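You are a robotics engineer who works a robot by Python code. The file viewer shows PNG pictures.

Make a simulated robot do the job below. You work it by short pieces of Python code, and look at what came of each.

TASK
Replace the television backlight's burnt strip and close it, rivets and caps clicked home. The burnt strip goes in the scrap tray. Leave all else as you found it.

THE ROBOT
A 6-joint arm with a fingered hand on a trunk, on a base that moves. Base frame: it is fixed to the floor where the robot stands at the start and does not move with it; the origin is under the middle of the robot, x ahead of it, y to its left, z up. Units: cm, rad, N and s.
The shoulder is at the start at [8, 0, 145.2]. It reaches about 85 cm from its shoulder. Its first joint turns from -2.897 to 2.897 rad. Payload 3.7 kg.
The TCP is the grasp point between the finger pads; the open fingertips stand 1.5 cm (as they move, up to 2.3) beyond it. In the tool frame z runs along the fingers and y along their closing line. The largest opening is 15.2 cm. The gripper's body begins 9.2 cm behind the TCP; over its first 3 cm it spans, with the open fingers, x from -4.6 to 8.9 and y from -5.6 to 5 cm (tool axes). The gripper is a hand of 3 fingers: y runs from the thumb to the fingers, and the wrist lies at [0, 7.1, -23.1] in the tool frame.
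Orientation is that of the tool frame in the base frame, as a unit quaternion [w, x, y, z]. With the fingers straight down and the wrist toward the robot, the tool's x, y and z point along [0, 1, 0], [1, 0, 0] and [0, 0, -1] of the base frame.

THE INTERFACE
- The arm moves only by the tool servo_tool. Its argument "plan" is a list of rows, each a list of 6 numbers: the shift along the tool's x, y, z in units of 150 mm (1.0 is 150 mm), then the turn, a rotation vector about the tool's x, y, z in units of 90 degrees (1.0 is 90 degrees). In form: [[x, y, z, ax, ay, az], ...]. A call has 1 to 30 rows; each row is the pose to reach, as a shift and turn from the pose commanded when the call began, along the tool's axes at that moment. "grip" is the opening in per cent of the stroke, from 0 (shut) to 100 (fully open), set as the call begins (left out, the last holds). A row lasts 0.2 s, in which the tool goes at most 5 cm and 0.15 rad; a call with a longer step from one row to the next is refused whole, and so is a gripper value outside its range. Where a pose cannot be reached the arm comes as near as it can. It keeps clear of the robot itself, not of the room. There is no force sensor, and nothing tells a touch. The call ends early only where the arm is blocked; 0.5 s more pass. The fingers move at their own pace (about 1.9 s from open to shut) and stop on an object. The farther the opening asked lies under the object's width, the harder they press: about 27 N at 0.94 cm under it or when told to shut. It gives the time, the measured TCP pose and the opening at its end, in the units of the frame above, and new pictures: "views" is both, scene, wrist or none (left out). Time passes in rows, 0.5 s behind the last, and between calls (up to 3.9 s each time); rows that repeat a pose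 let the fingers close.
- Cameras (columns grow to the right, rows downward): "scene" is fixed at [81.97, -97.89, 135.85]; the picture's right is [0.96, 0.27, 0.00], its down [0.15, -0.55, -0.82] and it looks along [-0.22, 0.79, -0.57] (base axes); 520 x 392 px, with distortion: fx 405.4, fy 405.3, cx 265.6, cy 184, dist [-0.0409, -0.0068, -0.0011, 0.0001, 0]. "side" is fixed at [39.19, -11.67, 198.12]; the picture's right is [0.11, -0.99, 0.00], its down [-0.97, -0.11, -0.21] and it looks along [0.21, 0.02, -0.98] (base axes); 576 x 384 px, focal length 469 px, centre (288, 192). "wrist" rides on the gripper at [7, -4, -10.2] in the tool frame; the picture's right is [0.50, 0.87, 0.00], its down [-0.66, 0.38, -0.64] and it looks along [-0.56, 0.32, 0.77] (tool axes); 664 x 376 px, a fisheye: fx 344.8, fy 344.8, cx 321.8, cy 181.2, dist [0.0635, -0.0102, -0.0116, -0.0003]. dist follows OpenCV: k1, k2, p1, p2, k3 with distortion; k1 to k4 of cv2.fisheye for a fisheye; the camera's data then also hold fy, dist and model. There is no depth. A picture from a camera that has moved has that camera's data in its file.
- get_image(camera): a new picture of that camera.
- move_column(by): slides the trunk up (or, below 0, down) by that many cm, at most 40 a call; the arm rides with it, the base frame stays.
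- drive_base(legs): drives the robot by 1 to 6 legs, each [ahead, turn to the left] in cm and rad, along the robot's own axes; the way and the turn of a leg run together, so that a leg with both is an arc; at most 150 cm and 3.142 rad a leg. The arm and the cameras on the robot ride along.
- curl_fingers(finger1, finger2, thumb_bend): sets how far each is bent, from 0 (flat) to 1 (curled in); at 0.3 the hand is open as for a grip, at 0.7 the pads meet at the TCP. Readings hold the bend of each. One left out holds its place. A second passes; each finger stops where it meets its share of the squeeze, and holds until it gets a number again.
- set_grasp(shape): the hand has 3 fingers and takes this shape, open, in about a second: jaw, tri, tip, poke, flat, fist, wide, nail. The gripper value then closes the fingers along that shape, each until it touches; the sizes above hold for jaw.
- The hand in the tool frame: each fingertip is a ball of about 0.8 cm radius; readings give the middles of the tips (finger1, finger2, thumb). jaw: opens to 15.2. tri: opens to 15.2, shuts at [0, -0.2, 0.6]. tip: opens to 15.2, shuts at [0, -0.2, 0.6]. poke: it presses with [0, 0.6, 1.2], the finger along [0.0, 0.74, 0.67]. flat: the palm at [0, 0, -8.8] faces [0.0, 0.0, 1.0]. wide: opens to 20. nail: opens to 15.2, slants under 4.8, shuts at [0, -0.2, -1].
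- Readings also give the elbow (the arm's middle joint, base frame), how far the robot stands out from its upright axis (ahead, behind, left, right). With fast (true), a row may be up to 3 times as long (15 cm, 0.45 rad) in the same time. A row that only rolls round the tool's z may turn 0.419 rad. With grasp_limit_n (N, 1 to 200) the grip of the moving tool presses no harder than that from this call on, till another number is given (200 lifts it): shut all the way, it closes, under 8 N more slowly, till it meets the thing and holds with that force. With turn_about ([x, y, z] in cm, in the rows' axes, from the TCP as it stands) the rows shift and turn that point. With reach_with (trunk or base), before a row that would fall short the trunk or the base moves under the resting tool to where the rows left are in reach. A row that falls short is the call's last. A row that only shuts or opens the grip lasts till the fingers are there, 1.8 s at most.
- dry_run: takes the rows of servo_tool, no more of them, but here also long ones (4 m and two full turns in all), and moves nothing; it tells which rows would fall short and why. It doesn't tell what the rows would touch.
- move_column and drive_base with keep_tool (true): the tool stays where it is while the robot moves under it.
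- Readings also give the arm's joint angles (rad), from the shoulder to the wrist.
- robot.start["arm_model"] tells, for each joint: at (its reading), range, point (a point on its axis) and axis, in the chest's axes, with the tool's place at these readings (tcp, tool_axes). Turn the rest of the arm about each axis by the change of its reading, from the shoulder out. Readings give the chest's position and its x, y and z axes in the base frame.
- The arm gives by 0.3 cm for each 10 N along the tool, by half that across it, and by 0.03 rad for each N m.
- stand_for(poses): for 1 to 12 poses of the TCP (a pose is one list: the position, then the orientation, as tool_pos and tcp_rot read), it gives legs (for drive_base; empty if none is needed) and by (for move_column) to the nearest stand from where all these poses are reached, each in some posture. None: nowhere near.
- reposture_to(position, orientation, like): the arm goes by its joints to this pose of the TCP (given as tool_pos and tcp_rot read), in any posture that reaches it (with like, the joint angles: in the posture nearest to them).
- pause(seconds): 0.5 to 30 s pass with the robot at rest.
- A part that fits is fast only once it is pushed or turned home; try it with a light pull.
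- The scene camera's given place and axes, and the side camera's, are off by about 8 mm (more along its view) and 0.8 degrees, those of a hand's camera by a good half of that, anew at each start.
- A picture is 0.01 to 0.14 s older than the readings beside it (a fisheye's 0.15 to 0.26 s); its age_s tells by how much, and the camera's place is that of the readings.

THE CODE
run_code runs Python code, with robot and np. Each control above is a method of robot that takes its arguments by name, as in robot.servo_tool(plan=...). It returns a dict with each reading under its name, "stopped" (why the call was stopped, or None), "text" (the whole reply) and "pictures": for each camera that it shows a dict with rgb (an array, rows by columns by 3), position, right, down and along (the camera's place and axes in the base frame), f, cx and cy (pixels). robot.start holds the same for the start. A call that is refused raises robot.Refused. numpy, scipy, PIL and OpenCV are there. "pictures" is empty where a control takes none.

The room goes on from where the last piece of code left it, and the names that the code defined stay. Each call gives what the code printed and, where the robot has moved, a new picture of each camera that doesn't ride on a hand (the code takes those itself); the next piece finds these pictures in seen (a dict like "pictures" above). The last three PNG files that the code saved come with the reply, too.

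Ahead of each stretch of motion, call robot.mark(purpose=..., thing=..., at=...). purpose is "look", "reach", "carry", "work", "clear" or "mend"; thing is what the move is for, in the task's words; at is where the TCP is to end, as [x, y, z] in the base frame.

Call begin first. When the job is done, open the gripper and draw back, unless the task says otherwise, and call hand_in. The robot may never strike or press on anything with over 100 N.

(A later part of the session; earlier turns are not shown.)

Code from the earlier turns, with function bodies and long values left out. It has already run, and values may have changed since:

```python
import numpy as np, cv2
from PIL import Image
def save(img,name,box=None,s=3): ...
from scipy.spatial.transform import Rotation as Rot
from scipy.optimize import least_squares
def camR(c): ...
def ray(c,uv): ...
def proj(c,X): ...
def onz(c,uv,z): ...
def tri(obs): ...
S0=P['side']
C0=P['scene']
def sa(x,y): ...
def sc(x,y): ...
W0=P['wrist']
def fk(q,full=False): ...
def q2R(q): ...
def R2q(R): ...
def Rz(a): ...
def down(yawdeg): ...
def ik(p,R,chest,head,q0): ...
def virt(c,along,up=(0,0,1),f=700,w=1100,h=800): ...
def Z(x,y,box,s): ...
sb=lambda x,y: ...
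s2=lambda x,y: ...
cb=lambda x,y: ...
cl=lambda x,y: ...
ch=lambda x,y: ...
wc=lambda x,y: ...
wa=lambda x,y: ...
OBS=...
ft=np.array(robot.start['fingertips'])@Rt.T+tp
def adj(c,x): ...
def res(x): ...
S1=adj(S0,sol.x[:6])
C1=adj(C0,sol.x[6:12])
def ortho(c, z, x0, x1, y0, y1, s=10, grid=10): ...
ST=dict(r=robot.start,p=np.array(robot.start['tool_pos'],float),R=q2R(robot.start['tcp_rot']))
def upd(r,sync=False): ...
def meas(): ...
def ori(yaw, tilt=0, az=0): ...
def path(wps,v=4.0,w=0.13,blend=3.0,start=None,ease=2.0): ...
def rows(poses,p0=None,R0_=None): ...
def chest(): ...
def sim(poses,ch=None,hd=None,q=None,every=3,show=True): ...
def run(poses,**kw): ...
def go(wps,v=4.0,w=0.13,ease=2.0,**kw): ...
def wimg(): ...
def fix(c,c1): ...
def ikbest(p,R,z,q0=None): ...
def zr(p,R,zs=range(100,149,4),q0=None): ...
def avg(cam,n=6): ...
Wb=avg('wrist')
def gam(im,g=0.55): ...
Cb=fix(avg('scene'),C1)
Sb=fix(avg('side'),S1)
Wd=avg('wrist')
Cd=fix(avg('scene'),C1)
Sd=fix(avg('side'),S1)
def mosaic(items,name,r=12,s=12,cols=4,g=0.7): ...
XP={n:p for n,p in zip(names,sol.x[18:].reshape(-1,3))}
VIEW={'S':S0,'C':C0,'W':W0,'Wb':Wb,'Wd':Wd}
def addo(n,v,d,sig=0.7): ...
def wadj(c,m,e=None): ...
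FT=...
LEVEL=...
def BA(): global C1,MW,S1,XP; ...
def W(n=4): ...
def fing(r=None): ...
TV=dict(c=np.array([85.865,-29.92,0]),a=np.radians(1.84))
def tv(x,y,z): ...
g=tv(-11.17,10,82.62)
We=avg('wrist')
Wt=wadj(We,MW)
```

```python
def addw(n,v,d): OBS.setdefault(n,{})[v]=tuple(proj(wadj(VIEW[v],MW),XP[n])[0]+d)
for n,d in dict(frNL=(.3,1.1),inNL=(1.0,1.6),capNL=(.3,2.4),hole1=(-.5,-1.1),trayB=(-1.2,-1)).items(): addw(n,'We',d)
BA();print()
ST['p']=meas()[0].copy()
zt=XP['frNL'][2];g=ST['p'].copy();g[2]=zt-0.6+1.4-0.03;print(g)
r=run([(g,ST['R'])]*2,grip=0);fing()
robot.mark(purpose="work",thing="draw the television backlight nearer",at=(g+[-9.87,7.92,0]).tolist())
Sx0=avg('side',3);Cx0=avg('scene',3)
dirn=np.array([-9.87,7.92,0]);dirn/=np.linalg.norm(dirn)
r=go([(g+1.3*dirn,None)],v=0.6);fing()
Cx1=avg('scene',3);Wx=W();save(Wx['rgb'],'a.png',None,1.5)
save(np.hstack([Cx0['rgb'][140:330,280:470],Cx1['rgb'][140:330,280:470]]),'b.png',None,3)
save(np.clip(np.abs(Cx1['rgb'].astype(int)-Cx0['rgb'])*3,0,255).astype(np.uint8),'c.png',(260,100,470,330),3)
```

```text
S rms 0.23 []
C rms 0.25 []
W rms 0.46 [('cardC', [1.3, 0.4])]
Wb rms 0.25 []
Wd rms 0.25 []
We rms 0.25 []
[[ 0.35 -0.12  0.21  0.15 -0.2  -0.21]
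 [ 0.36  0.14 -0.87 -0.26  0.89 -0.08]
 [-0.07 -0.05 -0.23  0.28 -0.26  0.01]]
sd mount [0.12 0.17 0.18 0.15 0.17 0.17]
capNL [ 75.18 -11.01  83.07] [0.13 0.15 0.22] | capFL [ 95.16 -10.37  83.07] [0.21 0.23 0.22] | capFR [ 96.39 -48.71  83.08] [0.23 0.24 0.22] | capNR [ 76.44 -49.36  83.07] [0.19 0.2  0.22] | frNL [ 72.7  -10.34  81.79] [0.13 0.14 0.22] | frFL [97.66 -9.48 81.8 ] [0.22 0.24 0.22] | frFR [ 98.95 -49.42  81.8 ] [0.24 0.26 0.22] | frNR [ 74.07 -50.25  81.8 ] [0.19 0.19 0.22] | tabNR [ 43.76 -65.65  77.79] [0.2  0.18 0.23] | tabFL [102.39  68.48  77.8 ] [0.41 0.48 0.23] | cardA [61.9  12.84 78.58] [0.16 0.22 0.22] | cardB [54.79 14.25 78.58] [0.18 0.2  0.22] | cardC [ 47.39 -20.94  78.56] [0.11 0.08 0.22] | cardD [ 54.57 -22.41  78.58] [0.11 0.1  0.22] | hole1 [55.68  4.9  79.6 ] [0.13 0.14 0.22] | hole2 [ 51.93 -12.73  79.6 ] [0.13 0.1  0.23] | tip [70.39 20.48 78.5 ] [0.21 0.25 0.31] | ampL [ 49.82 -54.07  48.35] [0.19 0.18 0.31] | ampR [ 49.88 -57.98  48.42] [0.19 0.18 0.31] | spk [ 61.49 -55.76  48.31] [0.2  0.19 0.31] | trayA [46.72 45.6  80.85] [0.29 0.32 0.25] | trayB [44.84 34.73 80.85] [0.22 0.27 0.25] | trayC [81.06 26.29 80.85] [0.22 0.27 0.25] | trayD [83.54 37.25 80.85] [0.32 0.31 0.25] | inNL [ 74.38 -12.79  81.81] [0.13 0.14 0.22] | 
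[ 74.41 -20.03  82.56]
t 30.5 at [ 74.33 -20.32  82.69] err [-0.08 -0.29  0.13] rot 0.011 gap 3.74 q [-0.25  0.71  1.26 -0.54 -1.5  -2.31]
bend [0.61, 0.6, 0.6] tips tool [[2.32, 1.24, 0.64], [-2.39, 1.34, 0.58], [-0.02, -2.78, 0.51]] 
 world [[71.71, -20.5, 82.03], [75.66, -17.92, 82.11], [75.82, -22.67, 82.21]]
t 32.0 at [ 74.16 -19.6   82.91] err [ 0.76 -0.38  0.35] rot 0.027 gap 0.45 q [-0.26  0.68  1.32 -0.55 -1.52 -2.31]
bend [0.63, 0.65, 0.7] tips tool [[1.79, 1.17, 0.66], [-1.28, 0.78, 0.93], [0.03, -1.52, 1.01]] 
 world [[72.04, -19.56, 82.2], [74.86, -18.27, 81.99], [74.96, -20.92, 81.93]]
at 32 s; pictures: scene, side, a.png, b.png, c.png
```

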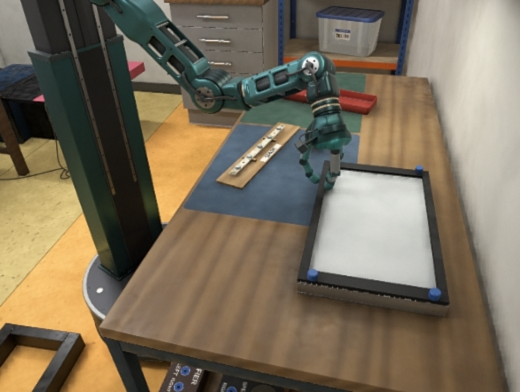

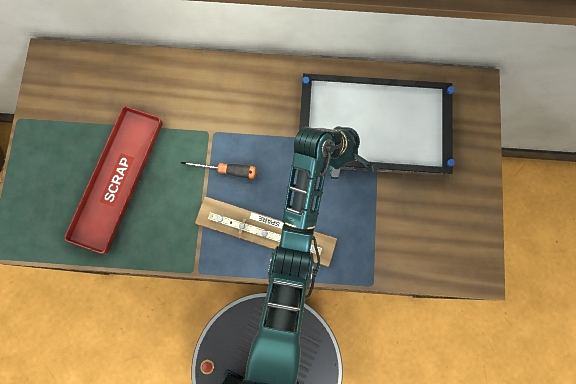

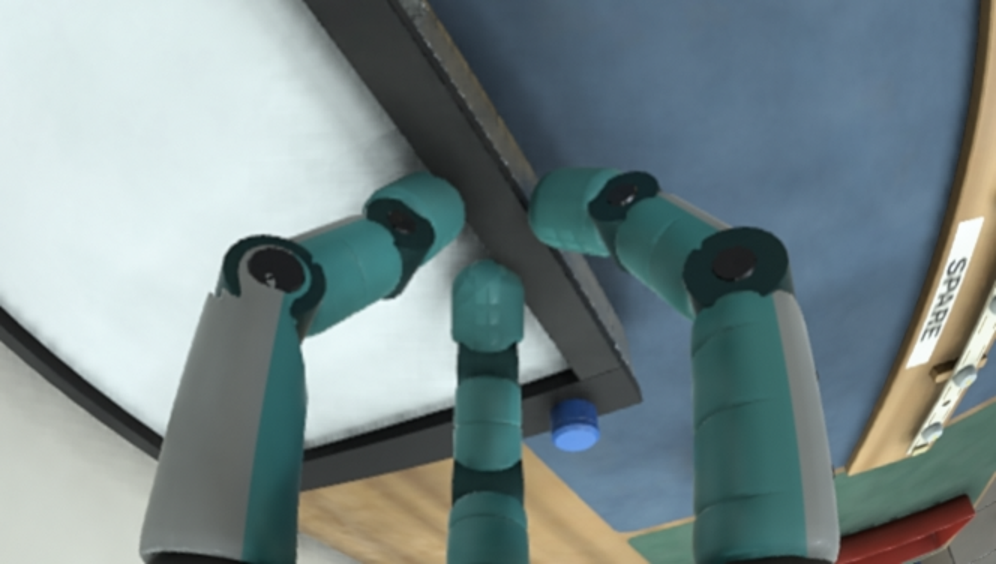

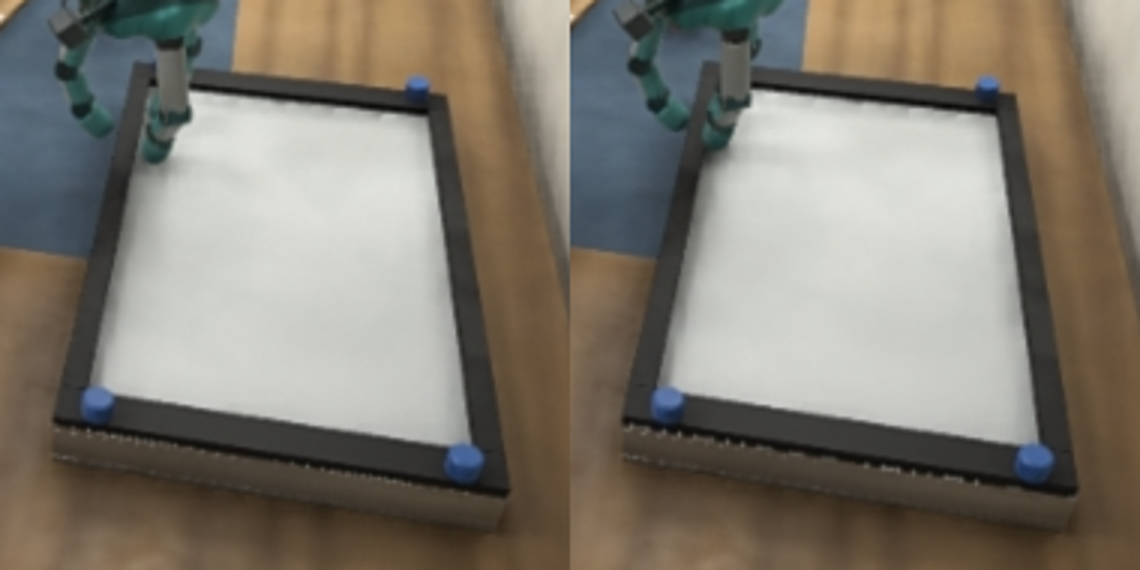

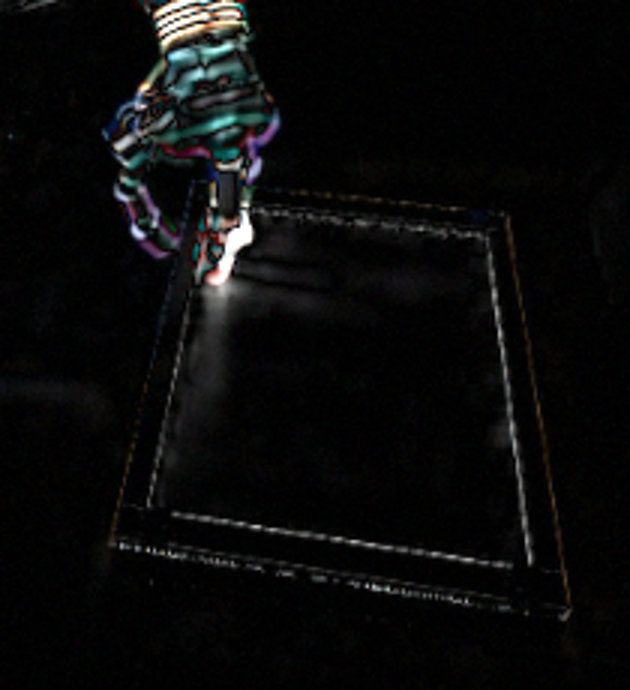

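```python
print(ST['r']['text'])
mosaic([(n,Wx,proj(Wx,XP[n])[0]) for n in ('frNL','inNL','capNL','hole1','cardA','trayB')],'a.png',r=18,s=10,cols=3)
p,R=meas();print(Rot.from_matrix(R@ST['R'].T).as_rotvec()*1000)
ch_,hd_=chest();qc,e=ik(ST['p'],ST['R'],ch_,hd_,ST['r']['joint angles']);qm,e=ik(p,R,ch_,hd_,ST['r']['joint angles'])
print((qm-qc)*1000,(np.array(ST['r']['joint angles'])-qm)*1000)
save(np.vstack([gam(Cx0['rgb'][265:325,290:460]),gam(Cx1['rgb'][265:325,290:460])]),'b.png',None,7)
```

```text
time_s: 32.0
tool_pos: [74.16, -19.6, 82.91]
tcp_rot: [0.011, -0.275, 0.961, -0.008]
finger_gap: 0.45
shape: jaw
bend: [0.63, 0.65, 0.7]
fingertips: [[1.79, 1.17, 0.66], [-1.28, 0.78, 0.93], [0.03, -1.52, 1.01]]
joint angles: [-0.262, 0.684, 0.0, 1.316, -0.552, -1.52, -2.307]
elbow: [44.52, -11.43, 98.09]
joints allow a turn about the tool's z of: [1.396, -0.698]
trunk travel left (down, up): [-58.2, 25.8]
robot x, y, heading: [12.89, -7.25, -0.334]
stands out: [67.2, 26.8, 30.4, 30.4]
chest position: [12.93, -7.01, 122.5]
chest axes: [[0.9431, -0.3325, -0.0011], [0.3325, 0.9431, 0.0002], [0.001, -0.0006, 1.0]]
[ -9.36 -25.55   1.71]
[ 3.29  7.45  0.   -7.04 -5.   25.95  6.96] [ 1.53  2.94  0.    0.44  0.32 -2.93 -1.78]
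at 32 s; pictures: a.png, b.png
```

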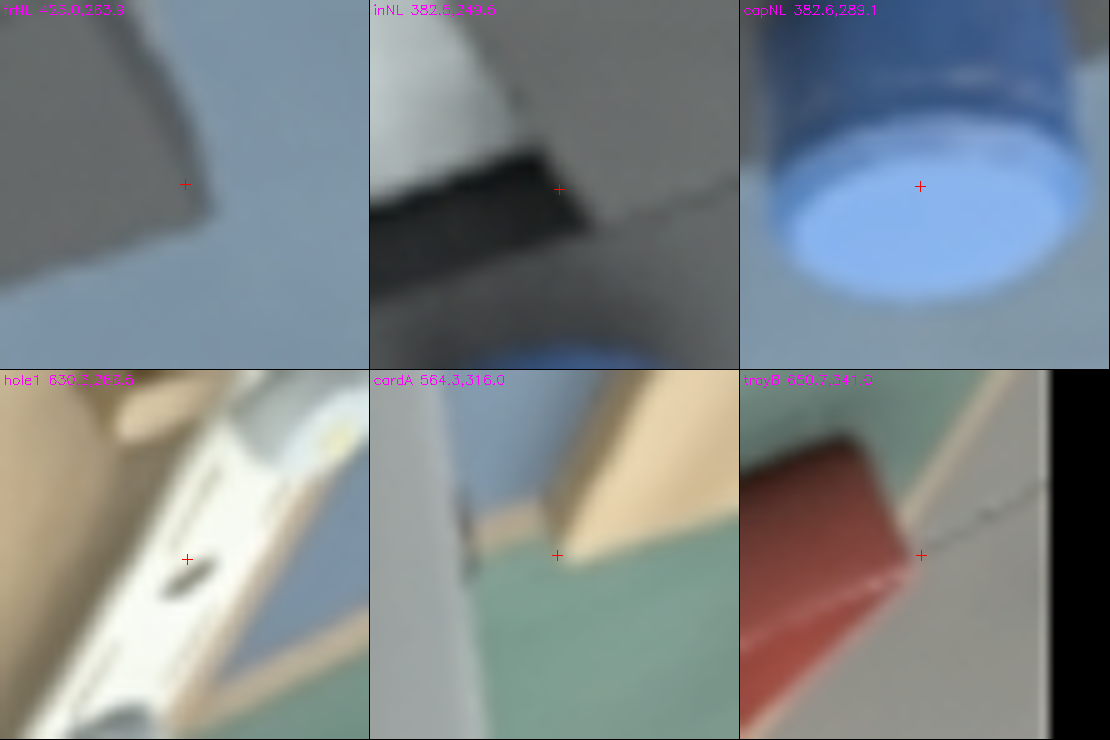

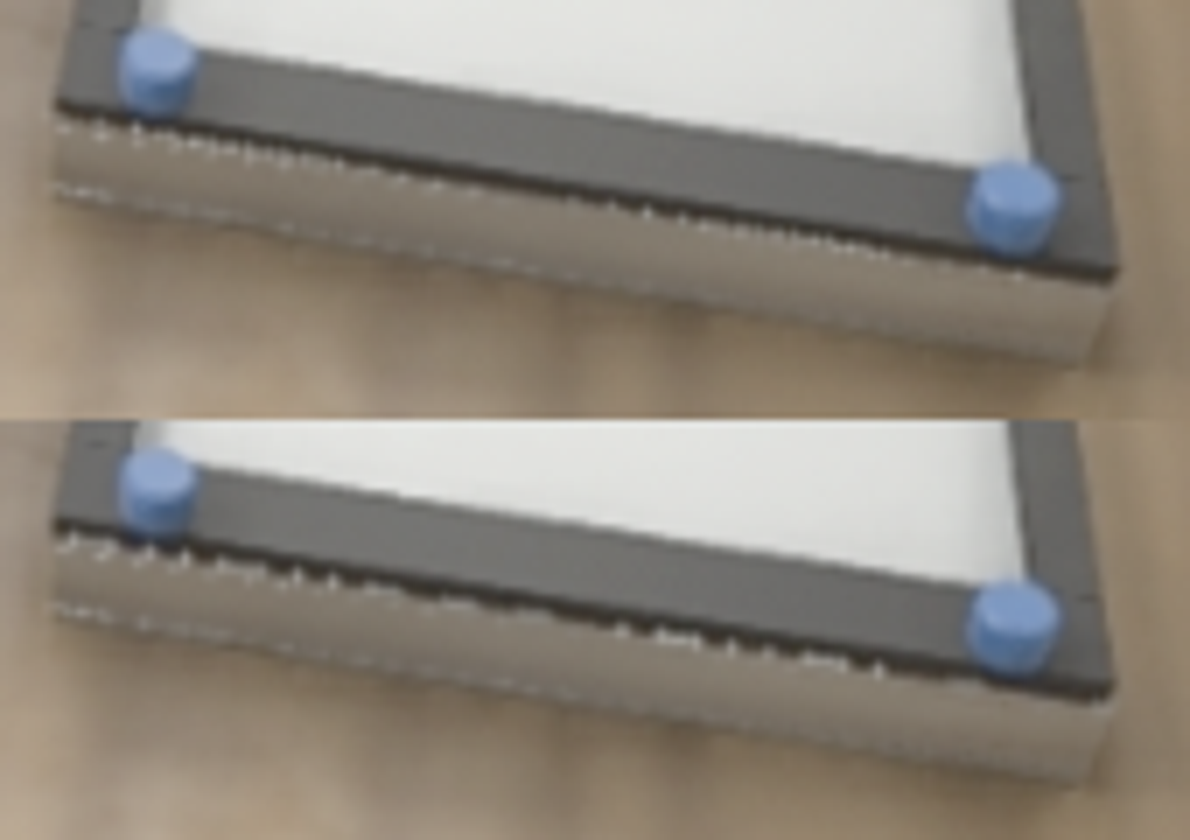

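```python
def avgf(cam,n=12):
    return np.mean([robot.get_image(camera=cam)['pictures'][cam]['rgb'].astype(float) for i in range(n)],0)
Cn=avgf('scene');Cold=(Cb['rgb'].astype(float)+Cd['rgb']+Cx0['rgb'])/3
a=np.array([297.5,291.5]);b=np.array([444,317.]);
def strip(im):
    t=np.linspace(0,1,600)[None,:,None];n=np.array([-(b-a)[1],(b-a)[0]]);n/=np.linalg.norm(n)
    s=np.linspace(-16,6,88)[:,None,None];uv=(a+(b-a)*t+n*s).astype(np.float32)
    return cv2.remap(im.astype(np.float32),uv[...,0],uv[...,1],cv2.INTER_CUBIC)
A,B=strip(Cold),strip(Cn)
out=np.vstack([np.clip((A-30)*2.5,0,255),np.clip((B-30)*2.5,0,255),np.clip(128+(B-A)*10,0,255)]).astype(np.uint8)
save(out,'a.png',None,2)
```

```text
at 32 s; pictures: a.png
```

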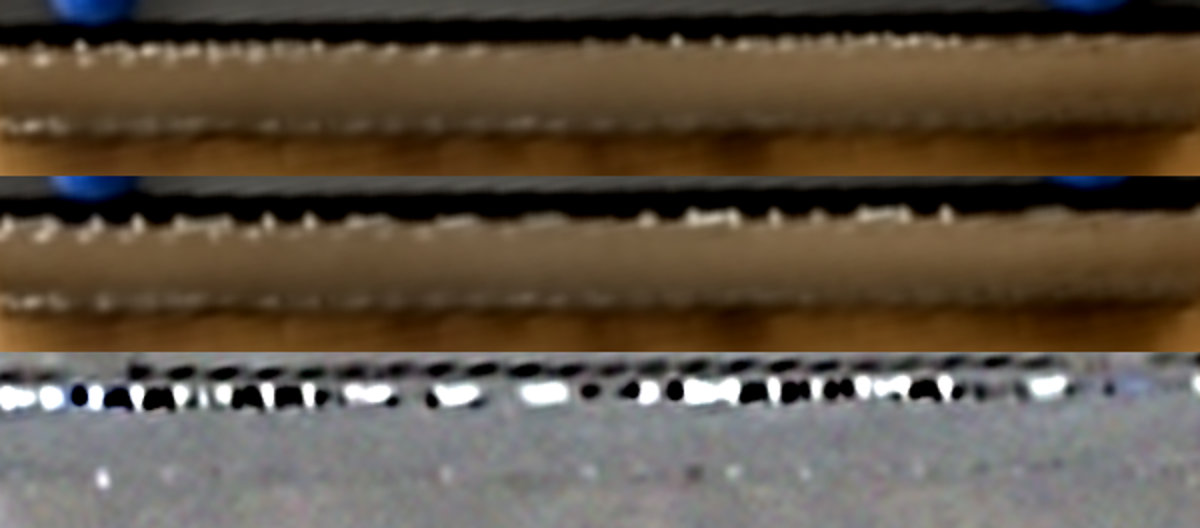

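```python
ims=[C0['rgb'],Cb['rgb'],Cd['rgb'],Cx0['rgb'],Cx1['rgb'],Cn]
ss=[strip(i.astype(float))[45:80] for i in ims]
out=np.vstack([np.clip(128+(s-ss[1])*8,0,255) for s in ss]).astype(np.uint8)
save(out,'a.png',None,2)
save(np.clip(128+(Cn-Cd['rgb'])*8,0,255).astype(np.uint8),'b.png',(200,60,480,340),4)
Sn=avgf('side');save(np.clip(128+(Sn-Sd['rgb'])*6,0,255).astype(np.uint8),'c.png',(280,55,475,190),5)
```

```text
at 32 s; pictures: a.png, b.png, c.png
```

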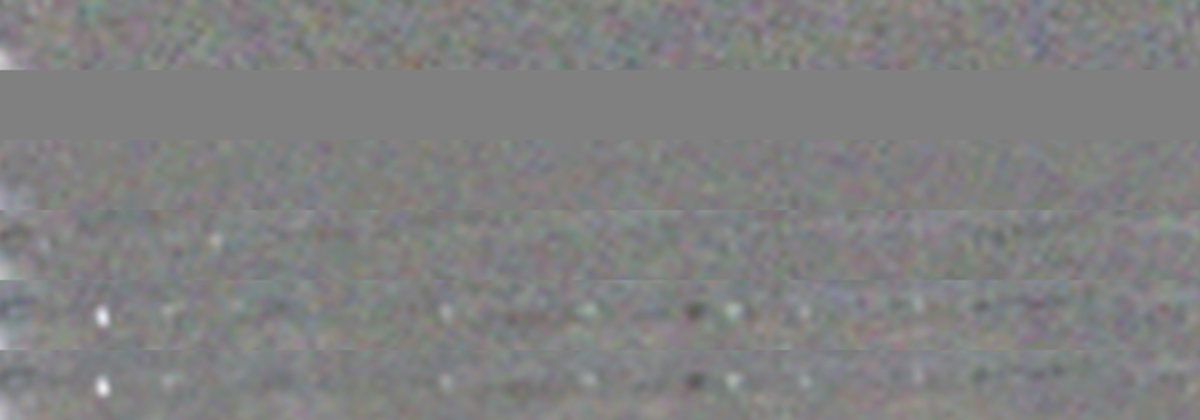

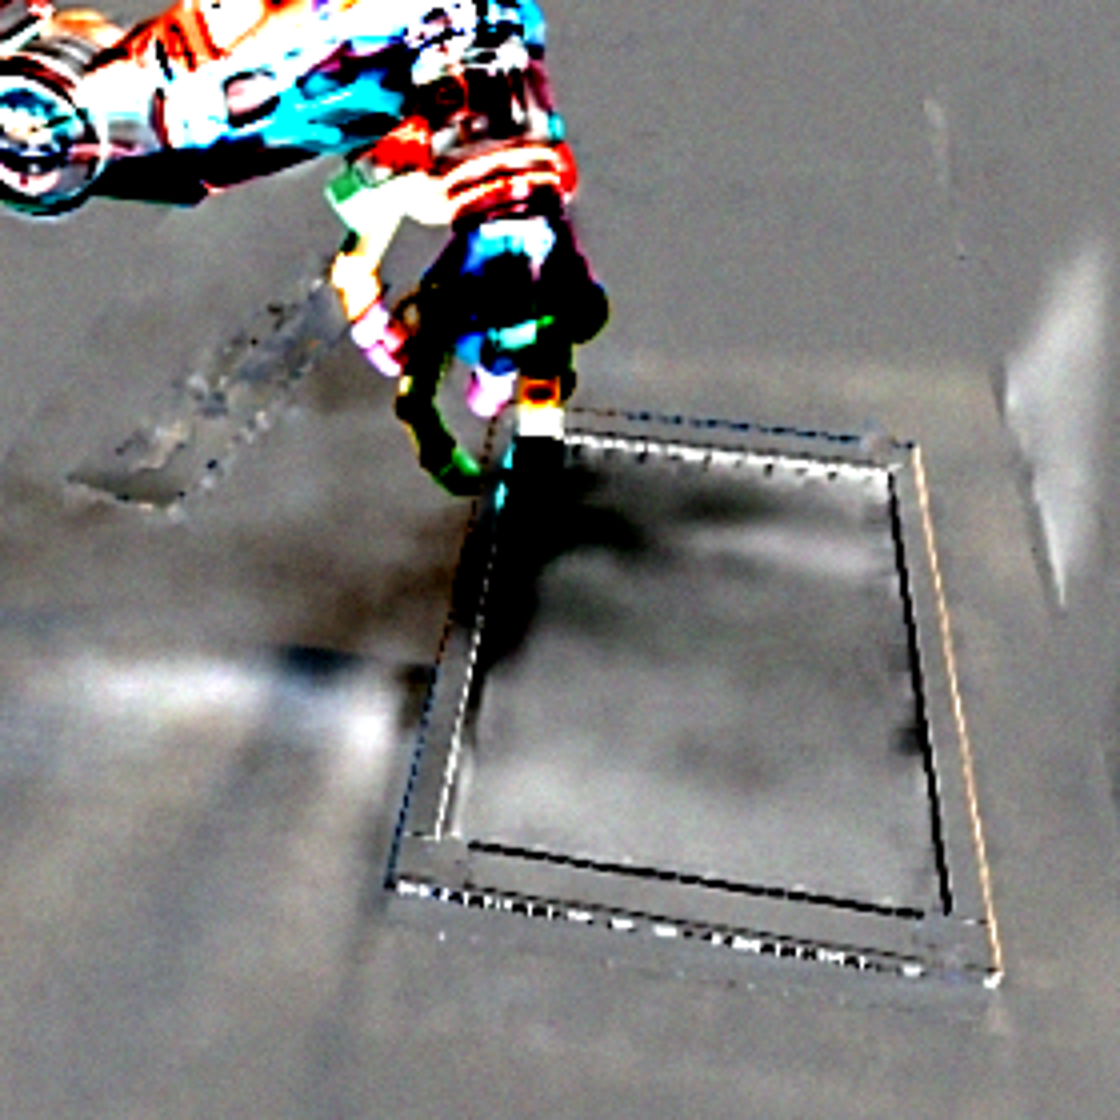

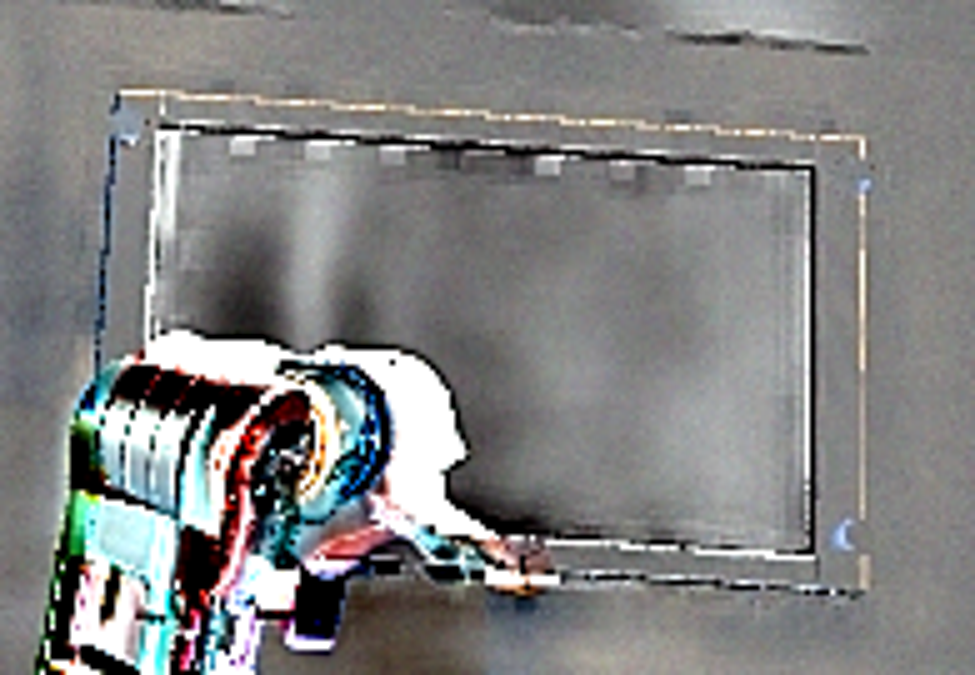

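```python
r=go([(ST['p']+0.6*dirn+[0,0,0.15],None)],v=0.3);fing()
print(r['chest position'],r['chest axes'])
p,R=meas();print(Rot.from_matrix(R@ST['R'].T).as_rotvec()*1000)
Cn2=avgf('scene',6)
A,B=strip(Cn),strip(Cn2)
out=np.vstack([np.clip((A-30)*2.5,0,255),np.clip((B-30)*2.5,0,255),np.clip(128+(B-A)*10,0,255)]).astype(np.uint8)
save(out,'a.png',None,2)
Wx=W();save(Wx['rgb'],'b.png',None,1.5)
```

```text
t 33.3 at [ 73.9  -19.27  83.01] err [ 0.97 -0.43  0.3 ] rot 0.026 gap 0.5 q [-0.27  0.67  1.35 -0.55 -1.54 -2.32]
bend [0.65, 0.7, 0.7] tips tool [[1.57, 0.98, 0.54], [-0.75, 0.37, 0.62], [0.09, -0.59, 0.58]] 
 world [[72.06, -19.28, 82.42], [74.35, -18.56, 82.4], [74.15, -19.82, 82.44]]
[13.07, -7.05, 122.38] [[0.943, -0.3327, -0.0019], [0.3327, 0.943, 0.0003], [0.0018, -0.0009, 1.0]]
[ -5.5  -24.44   7.48]
at 33 s; pictures: scene, side, a.png, b.png
```

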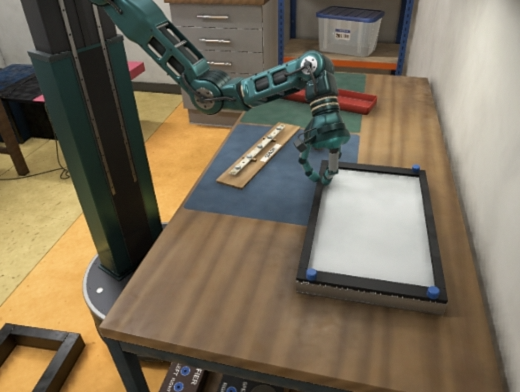

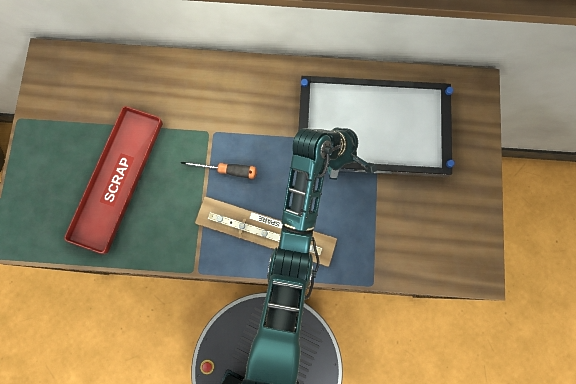

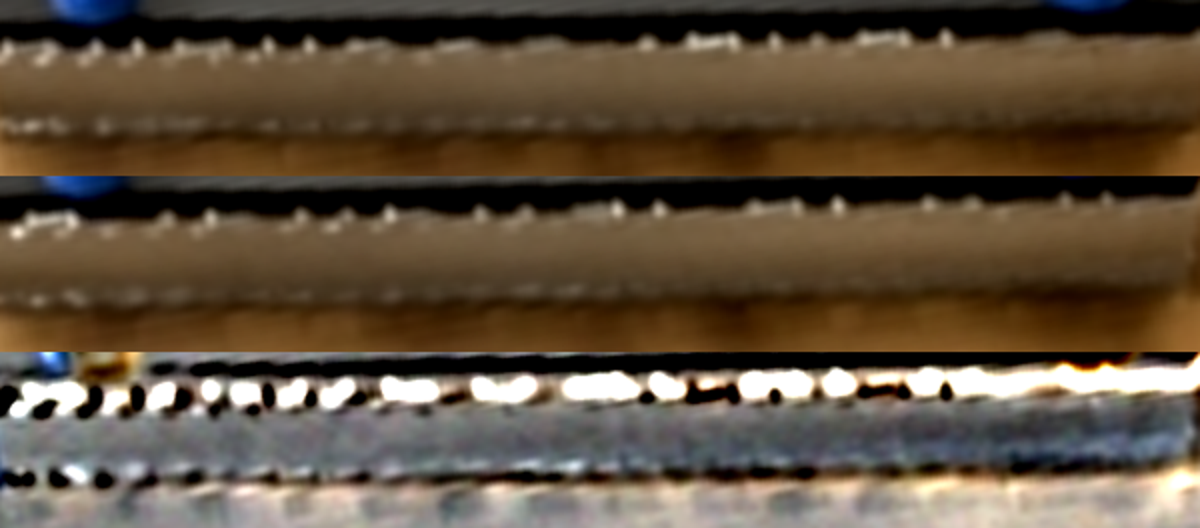

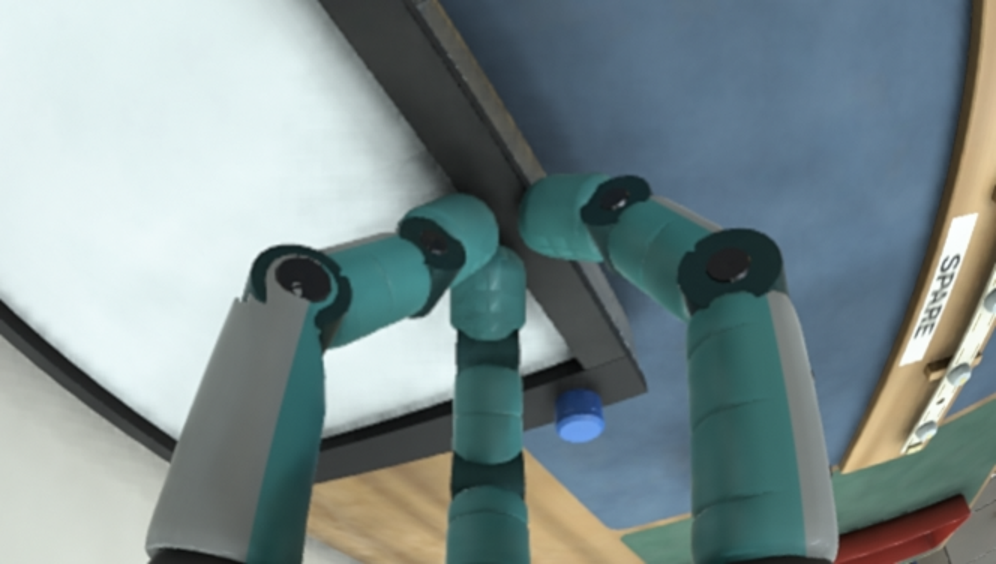

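```python
def bluecent(c,uv,r=9):
    im=c['rgb'].astype(float);u,v=int(round(uv[0])),int(round(uv[1]))
    t=im[max(v-r,0):v+r+1,max(u-r,0):u+r+1];w=np.clip((t[...,2]-(t[...,0]+t[...,1])/2-35)/25,0,1)
    if w.sum()<3: return None,0
    V,U=np.mgrid[max(v-r,0):v+r+1,max(u-r,0):u+r+1][:,:w.shape[0],:w.shape[1]]
    return np.array([(U*w).sum(),(V*w).sum()])/w.sum(),w.sum()
def edgefit(cams,segs,x0,place,rng=3.0,iters=4,show=False,fixed=()):
    # segs: (a,b,sign) in model axes; sign = +1 where the picture gets brighter to the left of a->b seen from above, 0 either
    x=np.array(x0,float)
    for itn in range(iters):
        M=[]
        for c in cams:
            g=c['rgb'].astype(np.float32).mean(2)
            for a,b,sg in segs:
                a=np.array(a,float);b=np.array(b,float);n=max(int(np.linalg.norm(b-a)/0.8),2)
                Pm=a+(b-a)*np.linspace(0.04,0.96,n)[:,None];d=(b-a)/np.linalg.norm(b-a);l=np.cross([0,0,1],d)
                u=proj(c,place(x,Pm));ut=proj(c,place(x,Pm+0.1*d))-u;ul=proj(c,place(x,Pm+0.1*l))-u
                nn=np.c_[-ut[:,1],ut[:,0]];nn/=np.linalg.norm(nn,axis=1,keepdims=True);nn*=np.sign((nn*ul).sum(1))[:,None]
                s=np.arange(-rng-1,rng+1.01,0.25);uv=(u[:,None]+nn[:,None]*s[None,:,None]).astype(np.float32)
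                pr=cv2.remap(g,uv[...,0],uv[...,1],cv2.INTER_CUBIC);gr=pr[:,8:]-pr[:,:-8];gr=gr*sg if sg else np.abs(gr)
                for i in range(n):
                    if not(3<u[i,0]<g.shape[1]-4 and 3<u[i,1]<g.shape[0]-4):continue
                    k=gr[i].argmax()
                    if gr[i,k]<14 or k==0 or k==gr.shape[1]-1:continue
                    M.append((c,Pm[i],u[i]+nn[i]*s[k+4],nn[i]))
        def f(xx):
            r=[]
            for c in cams:
                m=[mm for mm in M if mm[0] is c]
                if m: r+=list(((proj(c,place(xx,np.array([mm[1] for mm in m])))-np.array([mm[2] for mm in m]))*np.array([mm[3] for mm in m])).sum(1))
            return np.array(r)
        s=least_squares(f,x,loss='cauchy',f_scale=0.4);x=s.x;rng=max(rng*0.7,2)
    if show: print('n',len(M),'med',np.median(np.abs(f(x))).round(2))
    return x
def pl2(x,Pm): return Pm@Rz(x[2]).T+[x[0],x[1],0]
ZT=81.8
def rect(hx,hy,z,sg,which='nfrl'):
    d={'n':((-hx,hy,z),(-hx,-hy,z),sg),'r':((-hx,-hy,z),(hx,-hy,z),sg),'f':((hx,-hy,z),(hx,hy,z),sg),'l':((hx,hy,z),(-hx,hy,z),sg)}
    return [d[k] for k in which]
SEG_S=rect(12.5,20,ZT,-1,'fr')+rect(10.9,17.6,ZT,1,'nl')+rect(10.9,17.6,ZT-.6,1,'fr')
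SEG_C=rect(12.5,20,ZT,-1,'nl')+rect(10.9,17.6,ZT,1,'r')+rect(10.9,17.6,ZT-.6,1,'l')
def F(cam,n=4): return fix(avg(cam,n),S1 if cam=='side' else C1)
x00=[85.85,-29.87,np.radians(1.9)]
for c,sg in ((fix(Sb,S1),SEG_S),(fix(Cb,C1),SEG_C),(F('side'),SEG_S),(F('scene'),SEG_C)):
    x=edgefit([c],sg,x00,pl2,rng=4,show=True);print(x[:2],np.degrees(x[2]).round(2))
SEG_W=rect(12.5,20,ZT,-1,'l')+rect(10.9,17.6,ZT,1,'n')+rect(10.9,17.6,ZT-.6,1,'l')
x=edgefit([wadj(We,MW)],SEG_W,x00,pl2,rng=6,show=True);print(x[:2],np.degrees(x[2]).round(2))
x=edgefit([Wx],SEG_W,[85.3,-29.5,np.radians(2.3)],pl2,rng=10,iters=6,show=True);print(x[:2],np.degrees(x[2]).round(2))
```

```text
n 218 med 0.24
[ 85.86 -29.89] 1.88
n 116 med 0.23
[ 85.79 -29.85] 2.02
n 198 med 0.01
[ 85.33 -29.57] 2.53
n 123 med 0.24
[ 85.25 -29.55] 2.54
n 49 med 0.21
[ 85.87 -29.92] 1.99
n 40 med 0.48
[ 85.35 -29.75] 2.83
at 33 s; pictures: none, as the robot has not moved
```

```python
TV=dict(c=np.array([85.3,-29.57,0]),a=np.radians(2.55))
robot.mark(purpose="mend",thing="grip on the television backlight",at=tv(-10.9,9.3,82.5).tolist())
g=tv(-10.9,9.3,82.5)
ps=path([(g+[0,0.8,0.45],None),(g,None)],v=0.5)
r=run(ps,grip=24);fing()
r=run([(g,ST['R'])],grip=0);fing()
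tgt=np.array([76,-22,0])-TV['c'];dirn=tgt/np.linalg.norm(tgt);print(tgt)
robot.mark(purpose="work",thing="draw the television backlight nearer",at=(g+tgt).tolist())
r=go([(g+1.0*dirn+[0,0,-0.3],None),(g+4.5*dirn+[0,0,-0.35],None)],v=0.6);fing()
print(r['chest position'],r['chest axes'])
def tvfit(x0,show=True):
    out=[]
    for c,sg in ((F('side',2),SEG_S),(F('scene',2),SEG_C)):
        x=edgefit([c],sg,x0,pl2,rng=7,iters=6,show=show);print(x[:2],np.degrees(x[2]).round(2));out.append(x)
    return out
d=meas()[0]-g
o=tvfit([85.3+d[0],-29.57+d[1],TV['a']])
```

```text
t 35.2 at [ 74.   -20.84  82.37] err [ 0.   -0.08 -0.13] rot 0.003 gap 3.71 q [-0.23  0.7   1.26 -0.53 -1.5  -2.32]
bend [0.62, 0.64, 0.6] tips tool [[1.98, 1.19, 0.55], [-1.89, 1.07, 0.45], [0.01, -2.28, 0.39]] 
 world [[71.69, -20.87, 81.81], [75.04, -18.94, 81.92], [75.19, -22.78, 81.99]]
t 35.9 at [ 74.08 -21.09  82.69] err [ 0.08 -0.33  0.19] rot 0.010 gap 2.42 q [-0.23  0.7   1.27 -0.54 -1.5  -2.33]
bend [0.62, 0.64, 0.64] tips tool [[2.11, 1.21, 0.74], [-1.72, 0.95, 0.69], [-0.06, -2.05, 0.56]] 
 world [[71.66, -21.18, 81.93], [75.05, -19.38, 82.0], [75.22, -22.8, 82.15]]
[-9.3   7.57  0.  ]
t 38.2 at [ 71.57 -18.91  82.93] err [ 1.06 -0.99  0.78] rot 0.030 gap 0.92 q [-0.28  0.6   1.48 -0.56 -1.59 -2.34]
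bend [0.65, 0.7, 0.7] tips tool [[1.66, 1.01, 0.35], [-0.75, 0.41, 0.54], [-0.01, -0.56, 0.52]] 
 world [[69.64, -18.94, 82.53], [72.0, -18.17, 82.39], [71.89, -19.39, 82.42]]
[12.9, -7.07, 122.55] [[0.943, -0.3327, -0.0017], [0.3327, 0.943, 0.0012], [0.0012, -0.0017, 1.0]]
n 202 med 0.23
[ 83.03 -28.13] 3.28
n 124 med 0.24
[ 82.96 -28.12] 3.29
at 38 s; pictures: scene, side
```

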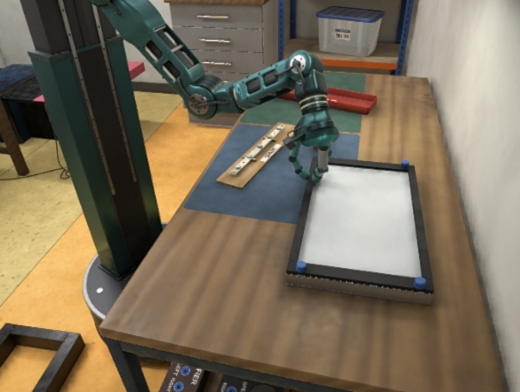

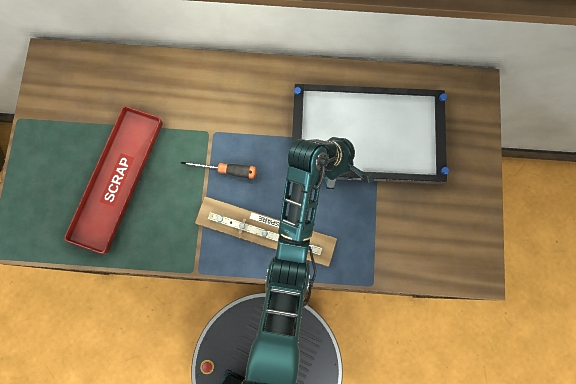

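```python
p1=ST['p']+[-4.6,5.0,0.12]
r=go([(p1,None)],v=0.9);fing()
print(r['chest position'],r['chest axes'])
o=tvfit([78.5,-23.6,np.radians(1.5)])
Wx=W();save(Wx['rgb'],'a.png',None,1.5)
```

```text
t 40.5 at [ 66.61 -14.16  82.75] err [ 0.7  -1.24  0.48] rot 0.027 gap 0.93 q [-0.39  0.47  1.71 -0.62 -1.74 -2.32]
bend [0.65, 0.7, 0.71] tips tool [[1.66, 1.01, 0.35], [-0.75, 0.41, 0.54], [-0.05, -0.46, 0.42]] 
 world [[64.67, -14.19, 82.36], [67.04, -13.42, 82.21], [66.9, -14.53, 82.34]]
[12.96, -7.27, 122.4] [[0.943, -0.3327, -0.0018], [0.3327, 0.943, 0.0021], [0.001, -0.0026, 1.0]]
n 203 med 0.24
[ 77.95 -23.68] 1.75
n 115 med 0.23
[ 77.89 -23.65] 1.83
at 41 s; pictures: scene, side, a.png
```

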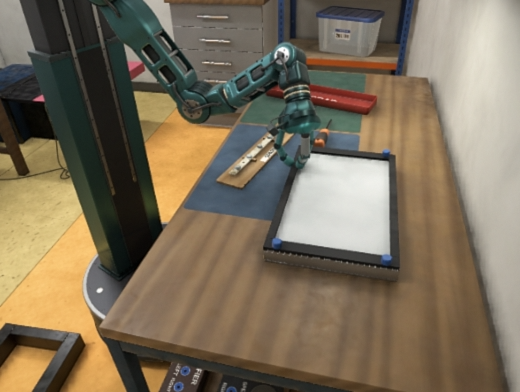

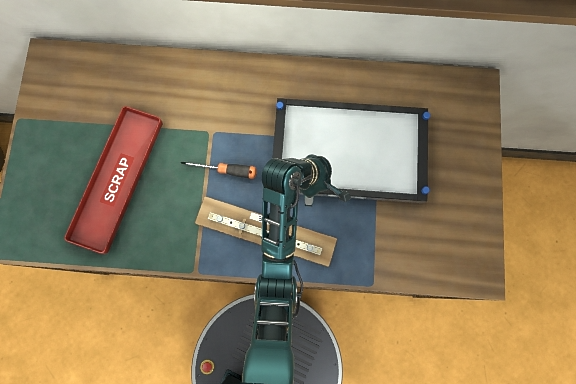

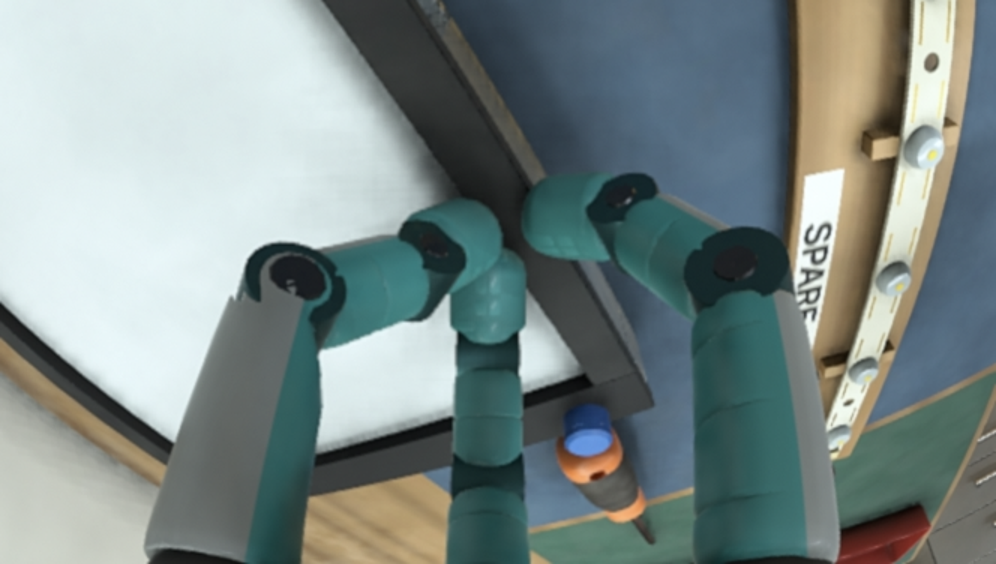

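```python
print(onz(S1,[sb(521,195),sb(497,155),sb(492,237)],79.3))
r=go([(ST['p']+[-3.05,2.25,0],None)],v=0.9);fing()
o=tvfit([74.9,-21.4,np.radians(1.8)])
```

```text
[[69.58 -0.03 79.3 ]
 [71.27  1.23 79.3 ]
 [67.57  1.   79.3 ]]
t 42.1 at [ 63.67 -11.68  82.95] err [ 0.81 -1.01  0.68] rot 0.028 gap 0.93 q [-0.45  0.4   1.84 -0.66 -1.81 -2.31]
bend [0.65, 0.7, 0.71] tips tool [[1.66, 1.01, 0.35], [-0.75, 0.41, 0.54], [-0.05, -0.46, 0.42]] 
 world [[61.74, -11.71, 82.55], [64.1, -10.94, 82.41], [63.97, -12.05, 82.54]]
n 206 med 0.23
[ 75.06 -21.22] 1.9
n 115 med 0.24
[ 75.   -21.21] 1.94
at 42 s; pictures: scene, side
```

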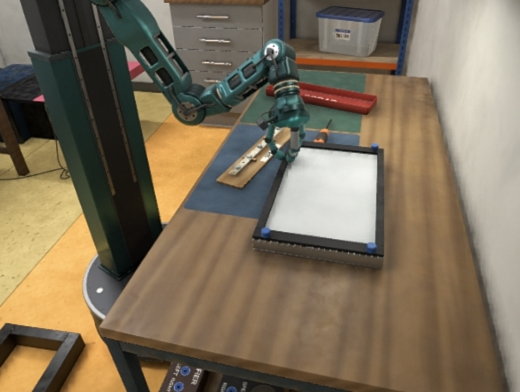

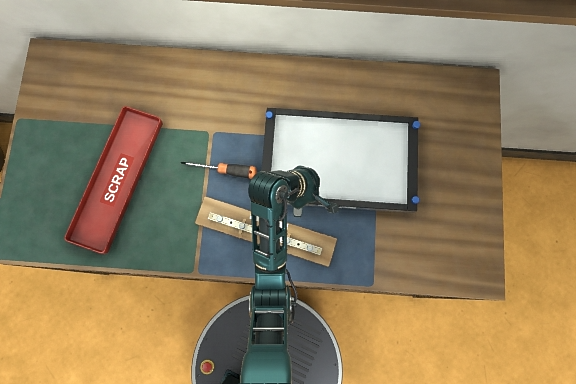

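```python
TV=dict(c=np.array([75.12,-21.29,0]),a=np.radians(1.9))
CAP={'NL':(-10,19.18),'FL':(10,19.18),'FR':(10,-19.18),'NR':(-10,-19.18)}
robot.mark(purpose="clear",thing="television backlight",at=[63.7,-11.7,85.5])
pm=meas()[0]
r=go([(pm+[0,0,-0.1],None),(pm+[0,0,0.3],None)],v=0.6,grip=24)
h=tv(*CAP['NL'],85.6)
robot.mark(purpose="reach",thing="near left cap",at=tv(*CAP['NL'],83.35).tolist())
r=go([(pm+[0,0.5,3.3],None),(h+[0,-1,0.4],None),(h,None)],v=2.5);fing()
Wx=W();
def over(c,pts,name,s=2,box=None,g=1.0,circ=()):
    im=c['rgb'];x0,y0=0,0
    if box is not None: x0,y0,x1,y1=[int(b) for b in box];x0=max(x0,0);y0=max(y0,0);im=im[y0:y1,x0:x1]
    im=cv2.resize(gam(im,g),None,fx=s,fy=s,interpolation=cv2.INTER_CUBIC)
    T=lambda X:((proj(c,X)-[x0,y0]+.5)*s-.5)
    for p in pts:
        u=T(p)[0];cv2.drawMarker(im,(int(round(u[0])),int(round(u[1]))),(255,0,0),cv2.MARKER_CROSS,9,1)
    for ce,rad in circ:
        a=np.linspace(0,2*np.pi,48);u=T(np.array(ce)+rad*np.c_[np.cos(a),np.sin(a),0*a])
        for q in u: cv2.circle(im,(int(round(q[0])),int(round(q[1]))),1,(255,255,0),-1)
    if name: Image.fromarray(im).save(name)
    return im
c=tv(*CAP['NL'],83.07);u=proj(Wx,c)[0]
over(Wx,[c],'a.png',8,(u[0]-60,u[1]-50,u[0]+60,u[1]+50),0.8,[(c,.75),(c-[0,0,1.27],.85)])
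save(Wx['rgb'],'b.png',None,1.5)
```

```text
t 43.6 at [ 63.59 -11.84  82.99] err [-0.08 -0.16 -0.26] rot 0.002 gap 3.14 q [-0.43  0.41  1.82 -0.64 -1.82 -2.33]
t 45.4 at [64.23 -2.67 85.36] err [-0.26 -0.22 -0.24] rot 0.003 gap 3.53 q [-0.65  0.52  1.75 -0.74 -1.95 -2.21]
bend [0.6, 0.6, 0.61] tips tool [[2.4, 1.42, 0.66], [-2.3, 1.27, 0.75], [-0.01, -2.63, 0.59]] 
 world [[61.44, -2.74, 84.7], [65.51, -0.38, 84.61], [65.63, -4.9, 84.78]]
at 45 s; pictures: scene, side, a.png, b.png
```

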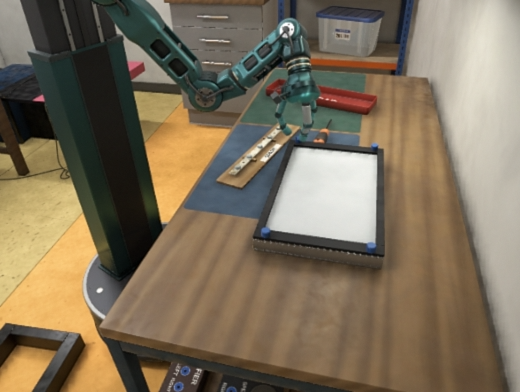

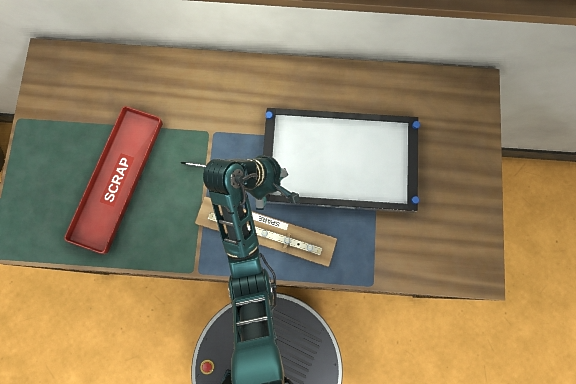

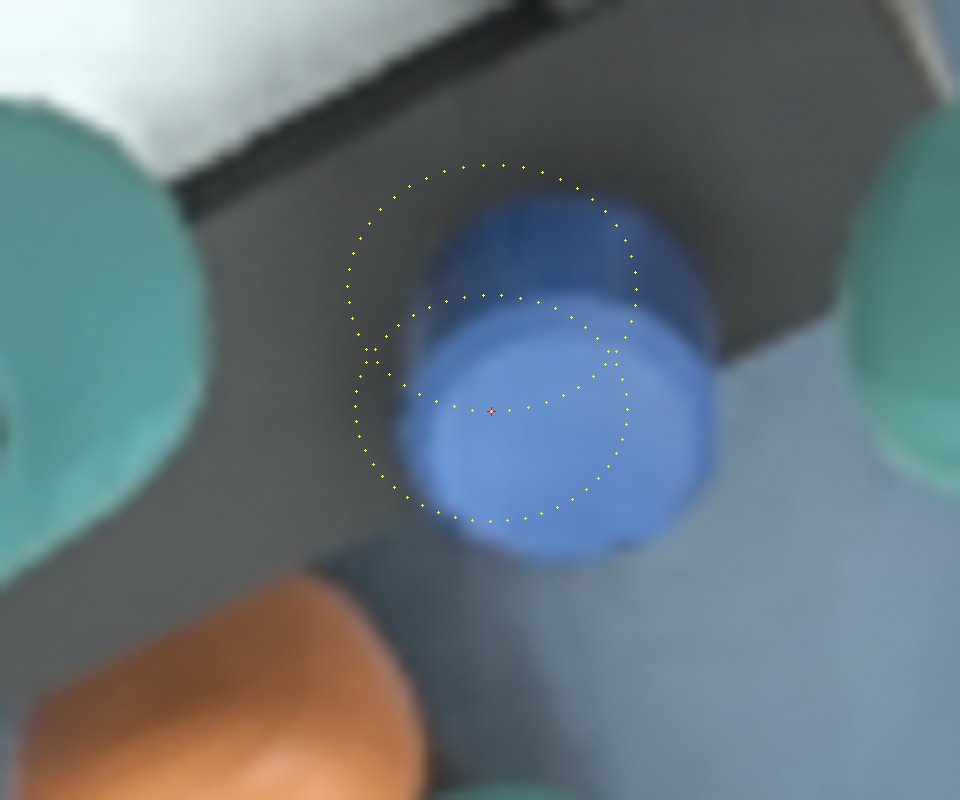

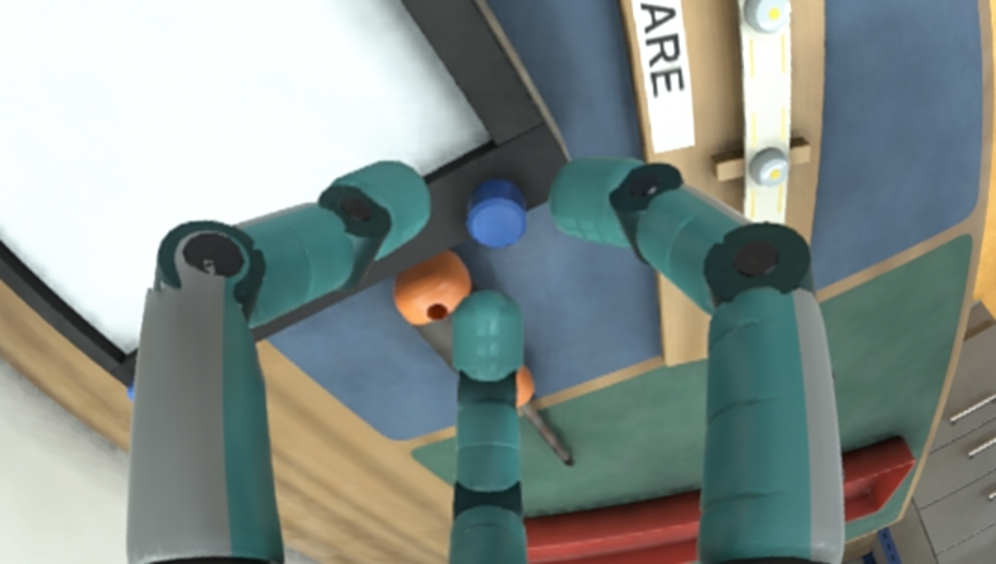

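```python
o=tvfit([75.05,-21.2,np.radians(1.9)])
uv=Z(565,432,(int(u[0]-60),int(u[1]-50)),8);print(onz(Wx,[uv],83.07),c)
x=edgefit([Wx],SEG_W,o[0],pl2,rng=12,iters=6,show=True);print(x[:2],np.degrees(x[2]).round(2))
TV=dict(c=np.array([o[0][0],o[0][1],0]),a=o[0][2])
mosaic([(n,Wx,proj(Wx,XP[n])[0]) for n in ('cardA','tip','trayB')]+[('in',Wx,proj(Wx,tv(-10.9,17.6,81.8))[0]),('inF',Wx,proj(Wx,tv(10.9,17.6,81.2))[0]),('cap',Wx,proj(Wx,tv(-10,19.18,83.07))[0])],'a.png',r=18,s=10,cols=3)
print(ST['r']['text'])
```

```text
n 206 med 0.23
[ 75.08 -21.25] 2.09
n 122 med 0.25
[ 75.02 -21.25] 2.19
[[64.19 -2.14 83.07]] [64.49 -2.45 83.07]
n 20 med 0.18
[ 75.01 -20.91] 2.69
time_s: 45.4
tool_pos: [64.23, -2.67, 85.36]
tcp_rot: [0.0, -0.275, 0.961, -0.001]
finger_gap: 3.53
shape: jaw
bend: [0.6, 0.6, 0.61]
fingertips: [[2.4, 1.42, 0.66], [-2.3, 1.27, 0.75], [-0.01, -2.63, 0.59]]
joint angles: [-0.653, 0.517, 0.0, 1.745, -0.738, -1.95, -2.208]
elbow: [39.53, -3.58, 94.67]
joints allow a turn about the tool's z of: [0.0, -0.873]
trunk travel left (down, up): [-58.2, 25.8]
robot x, y, heading: [12.87, -7.24, -0.334]
stands out: [53.2, 26.8, 31.4, 30.4]
chest position: [12.85, -6.93, 122.42]
chest axes: [[0.9431, -0.3324, 0.0], [0.3324, 0.9431, -0.0001], [0.0001, 0.0001, 1.0]]
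at 45 s; pictures: a.png
```

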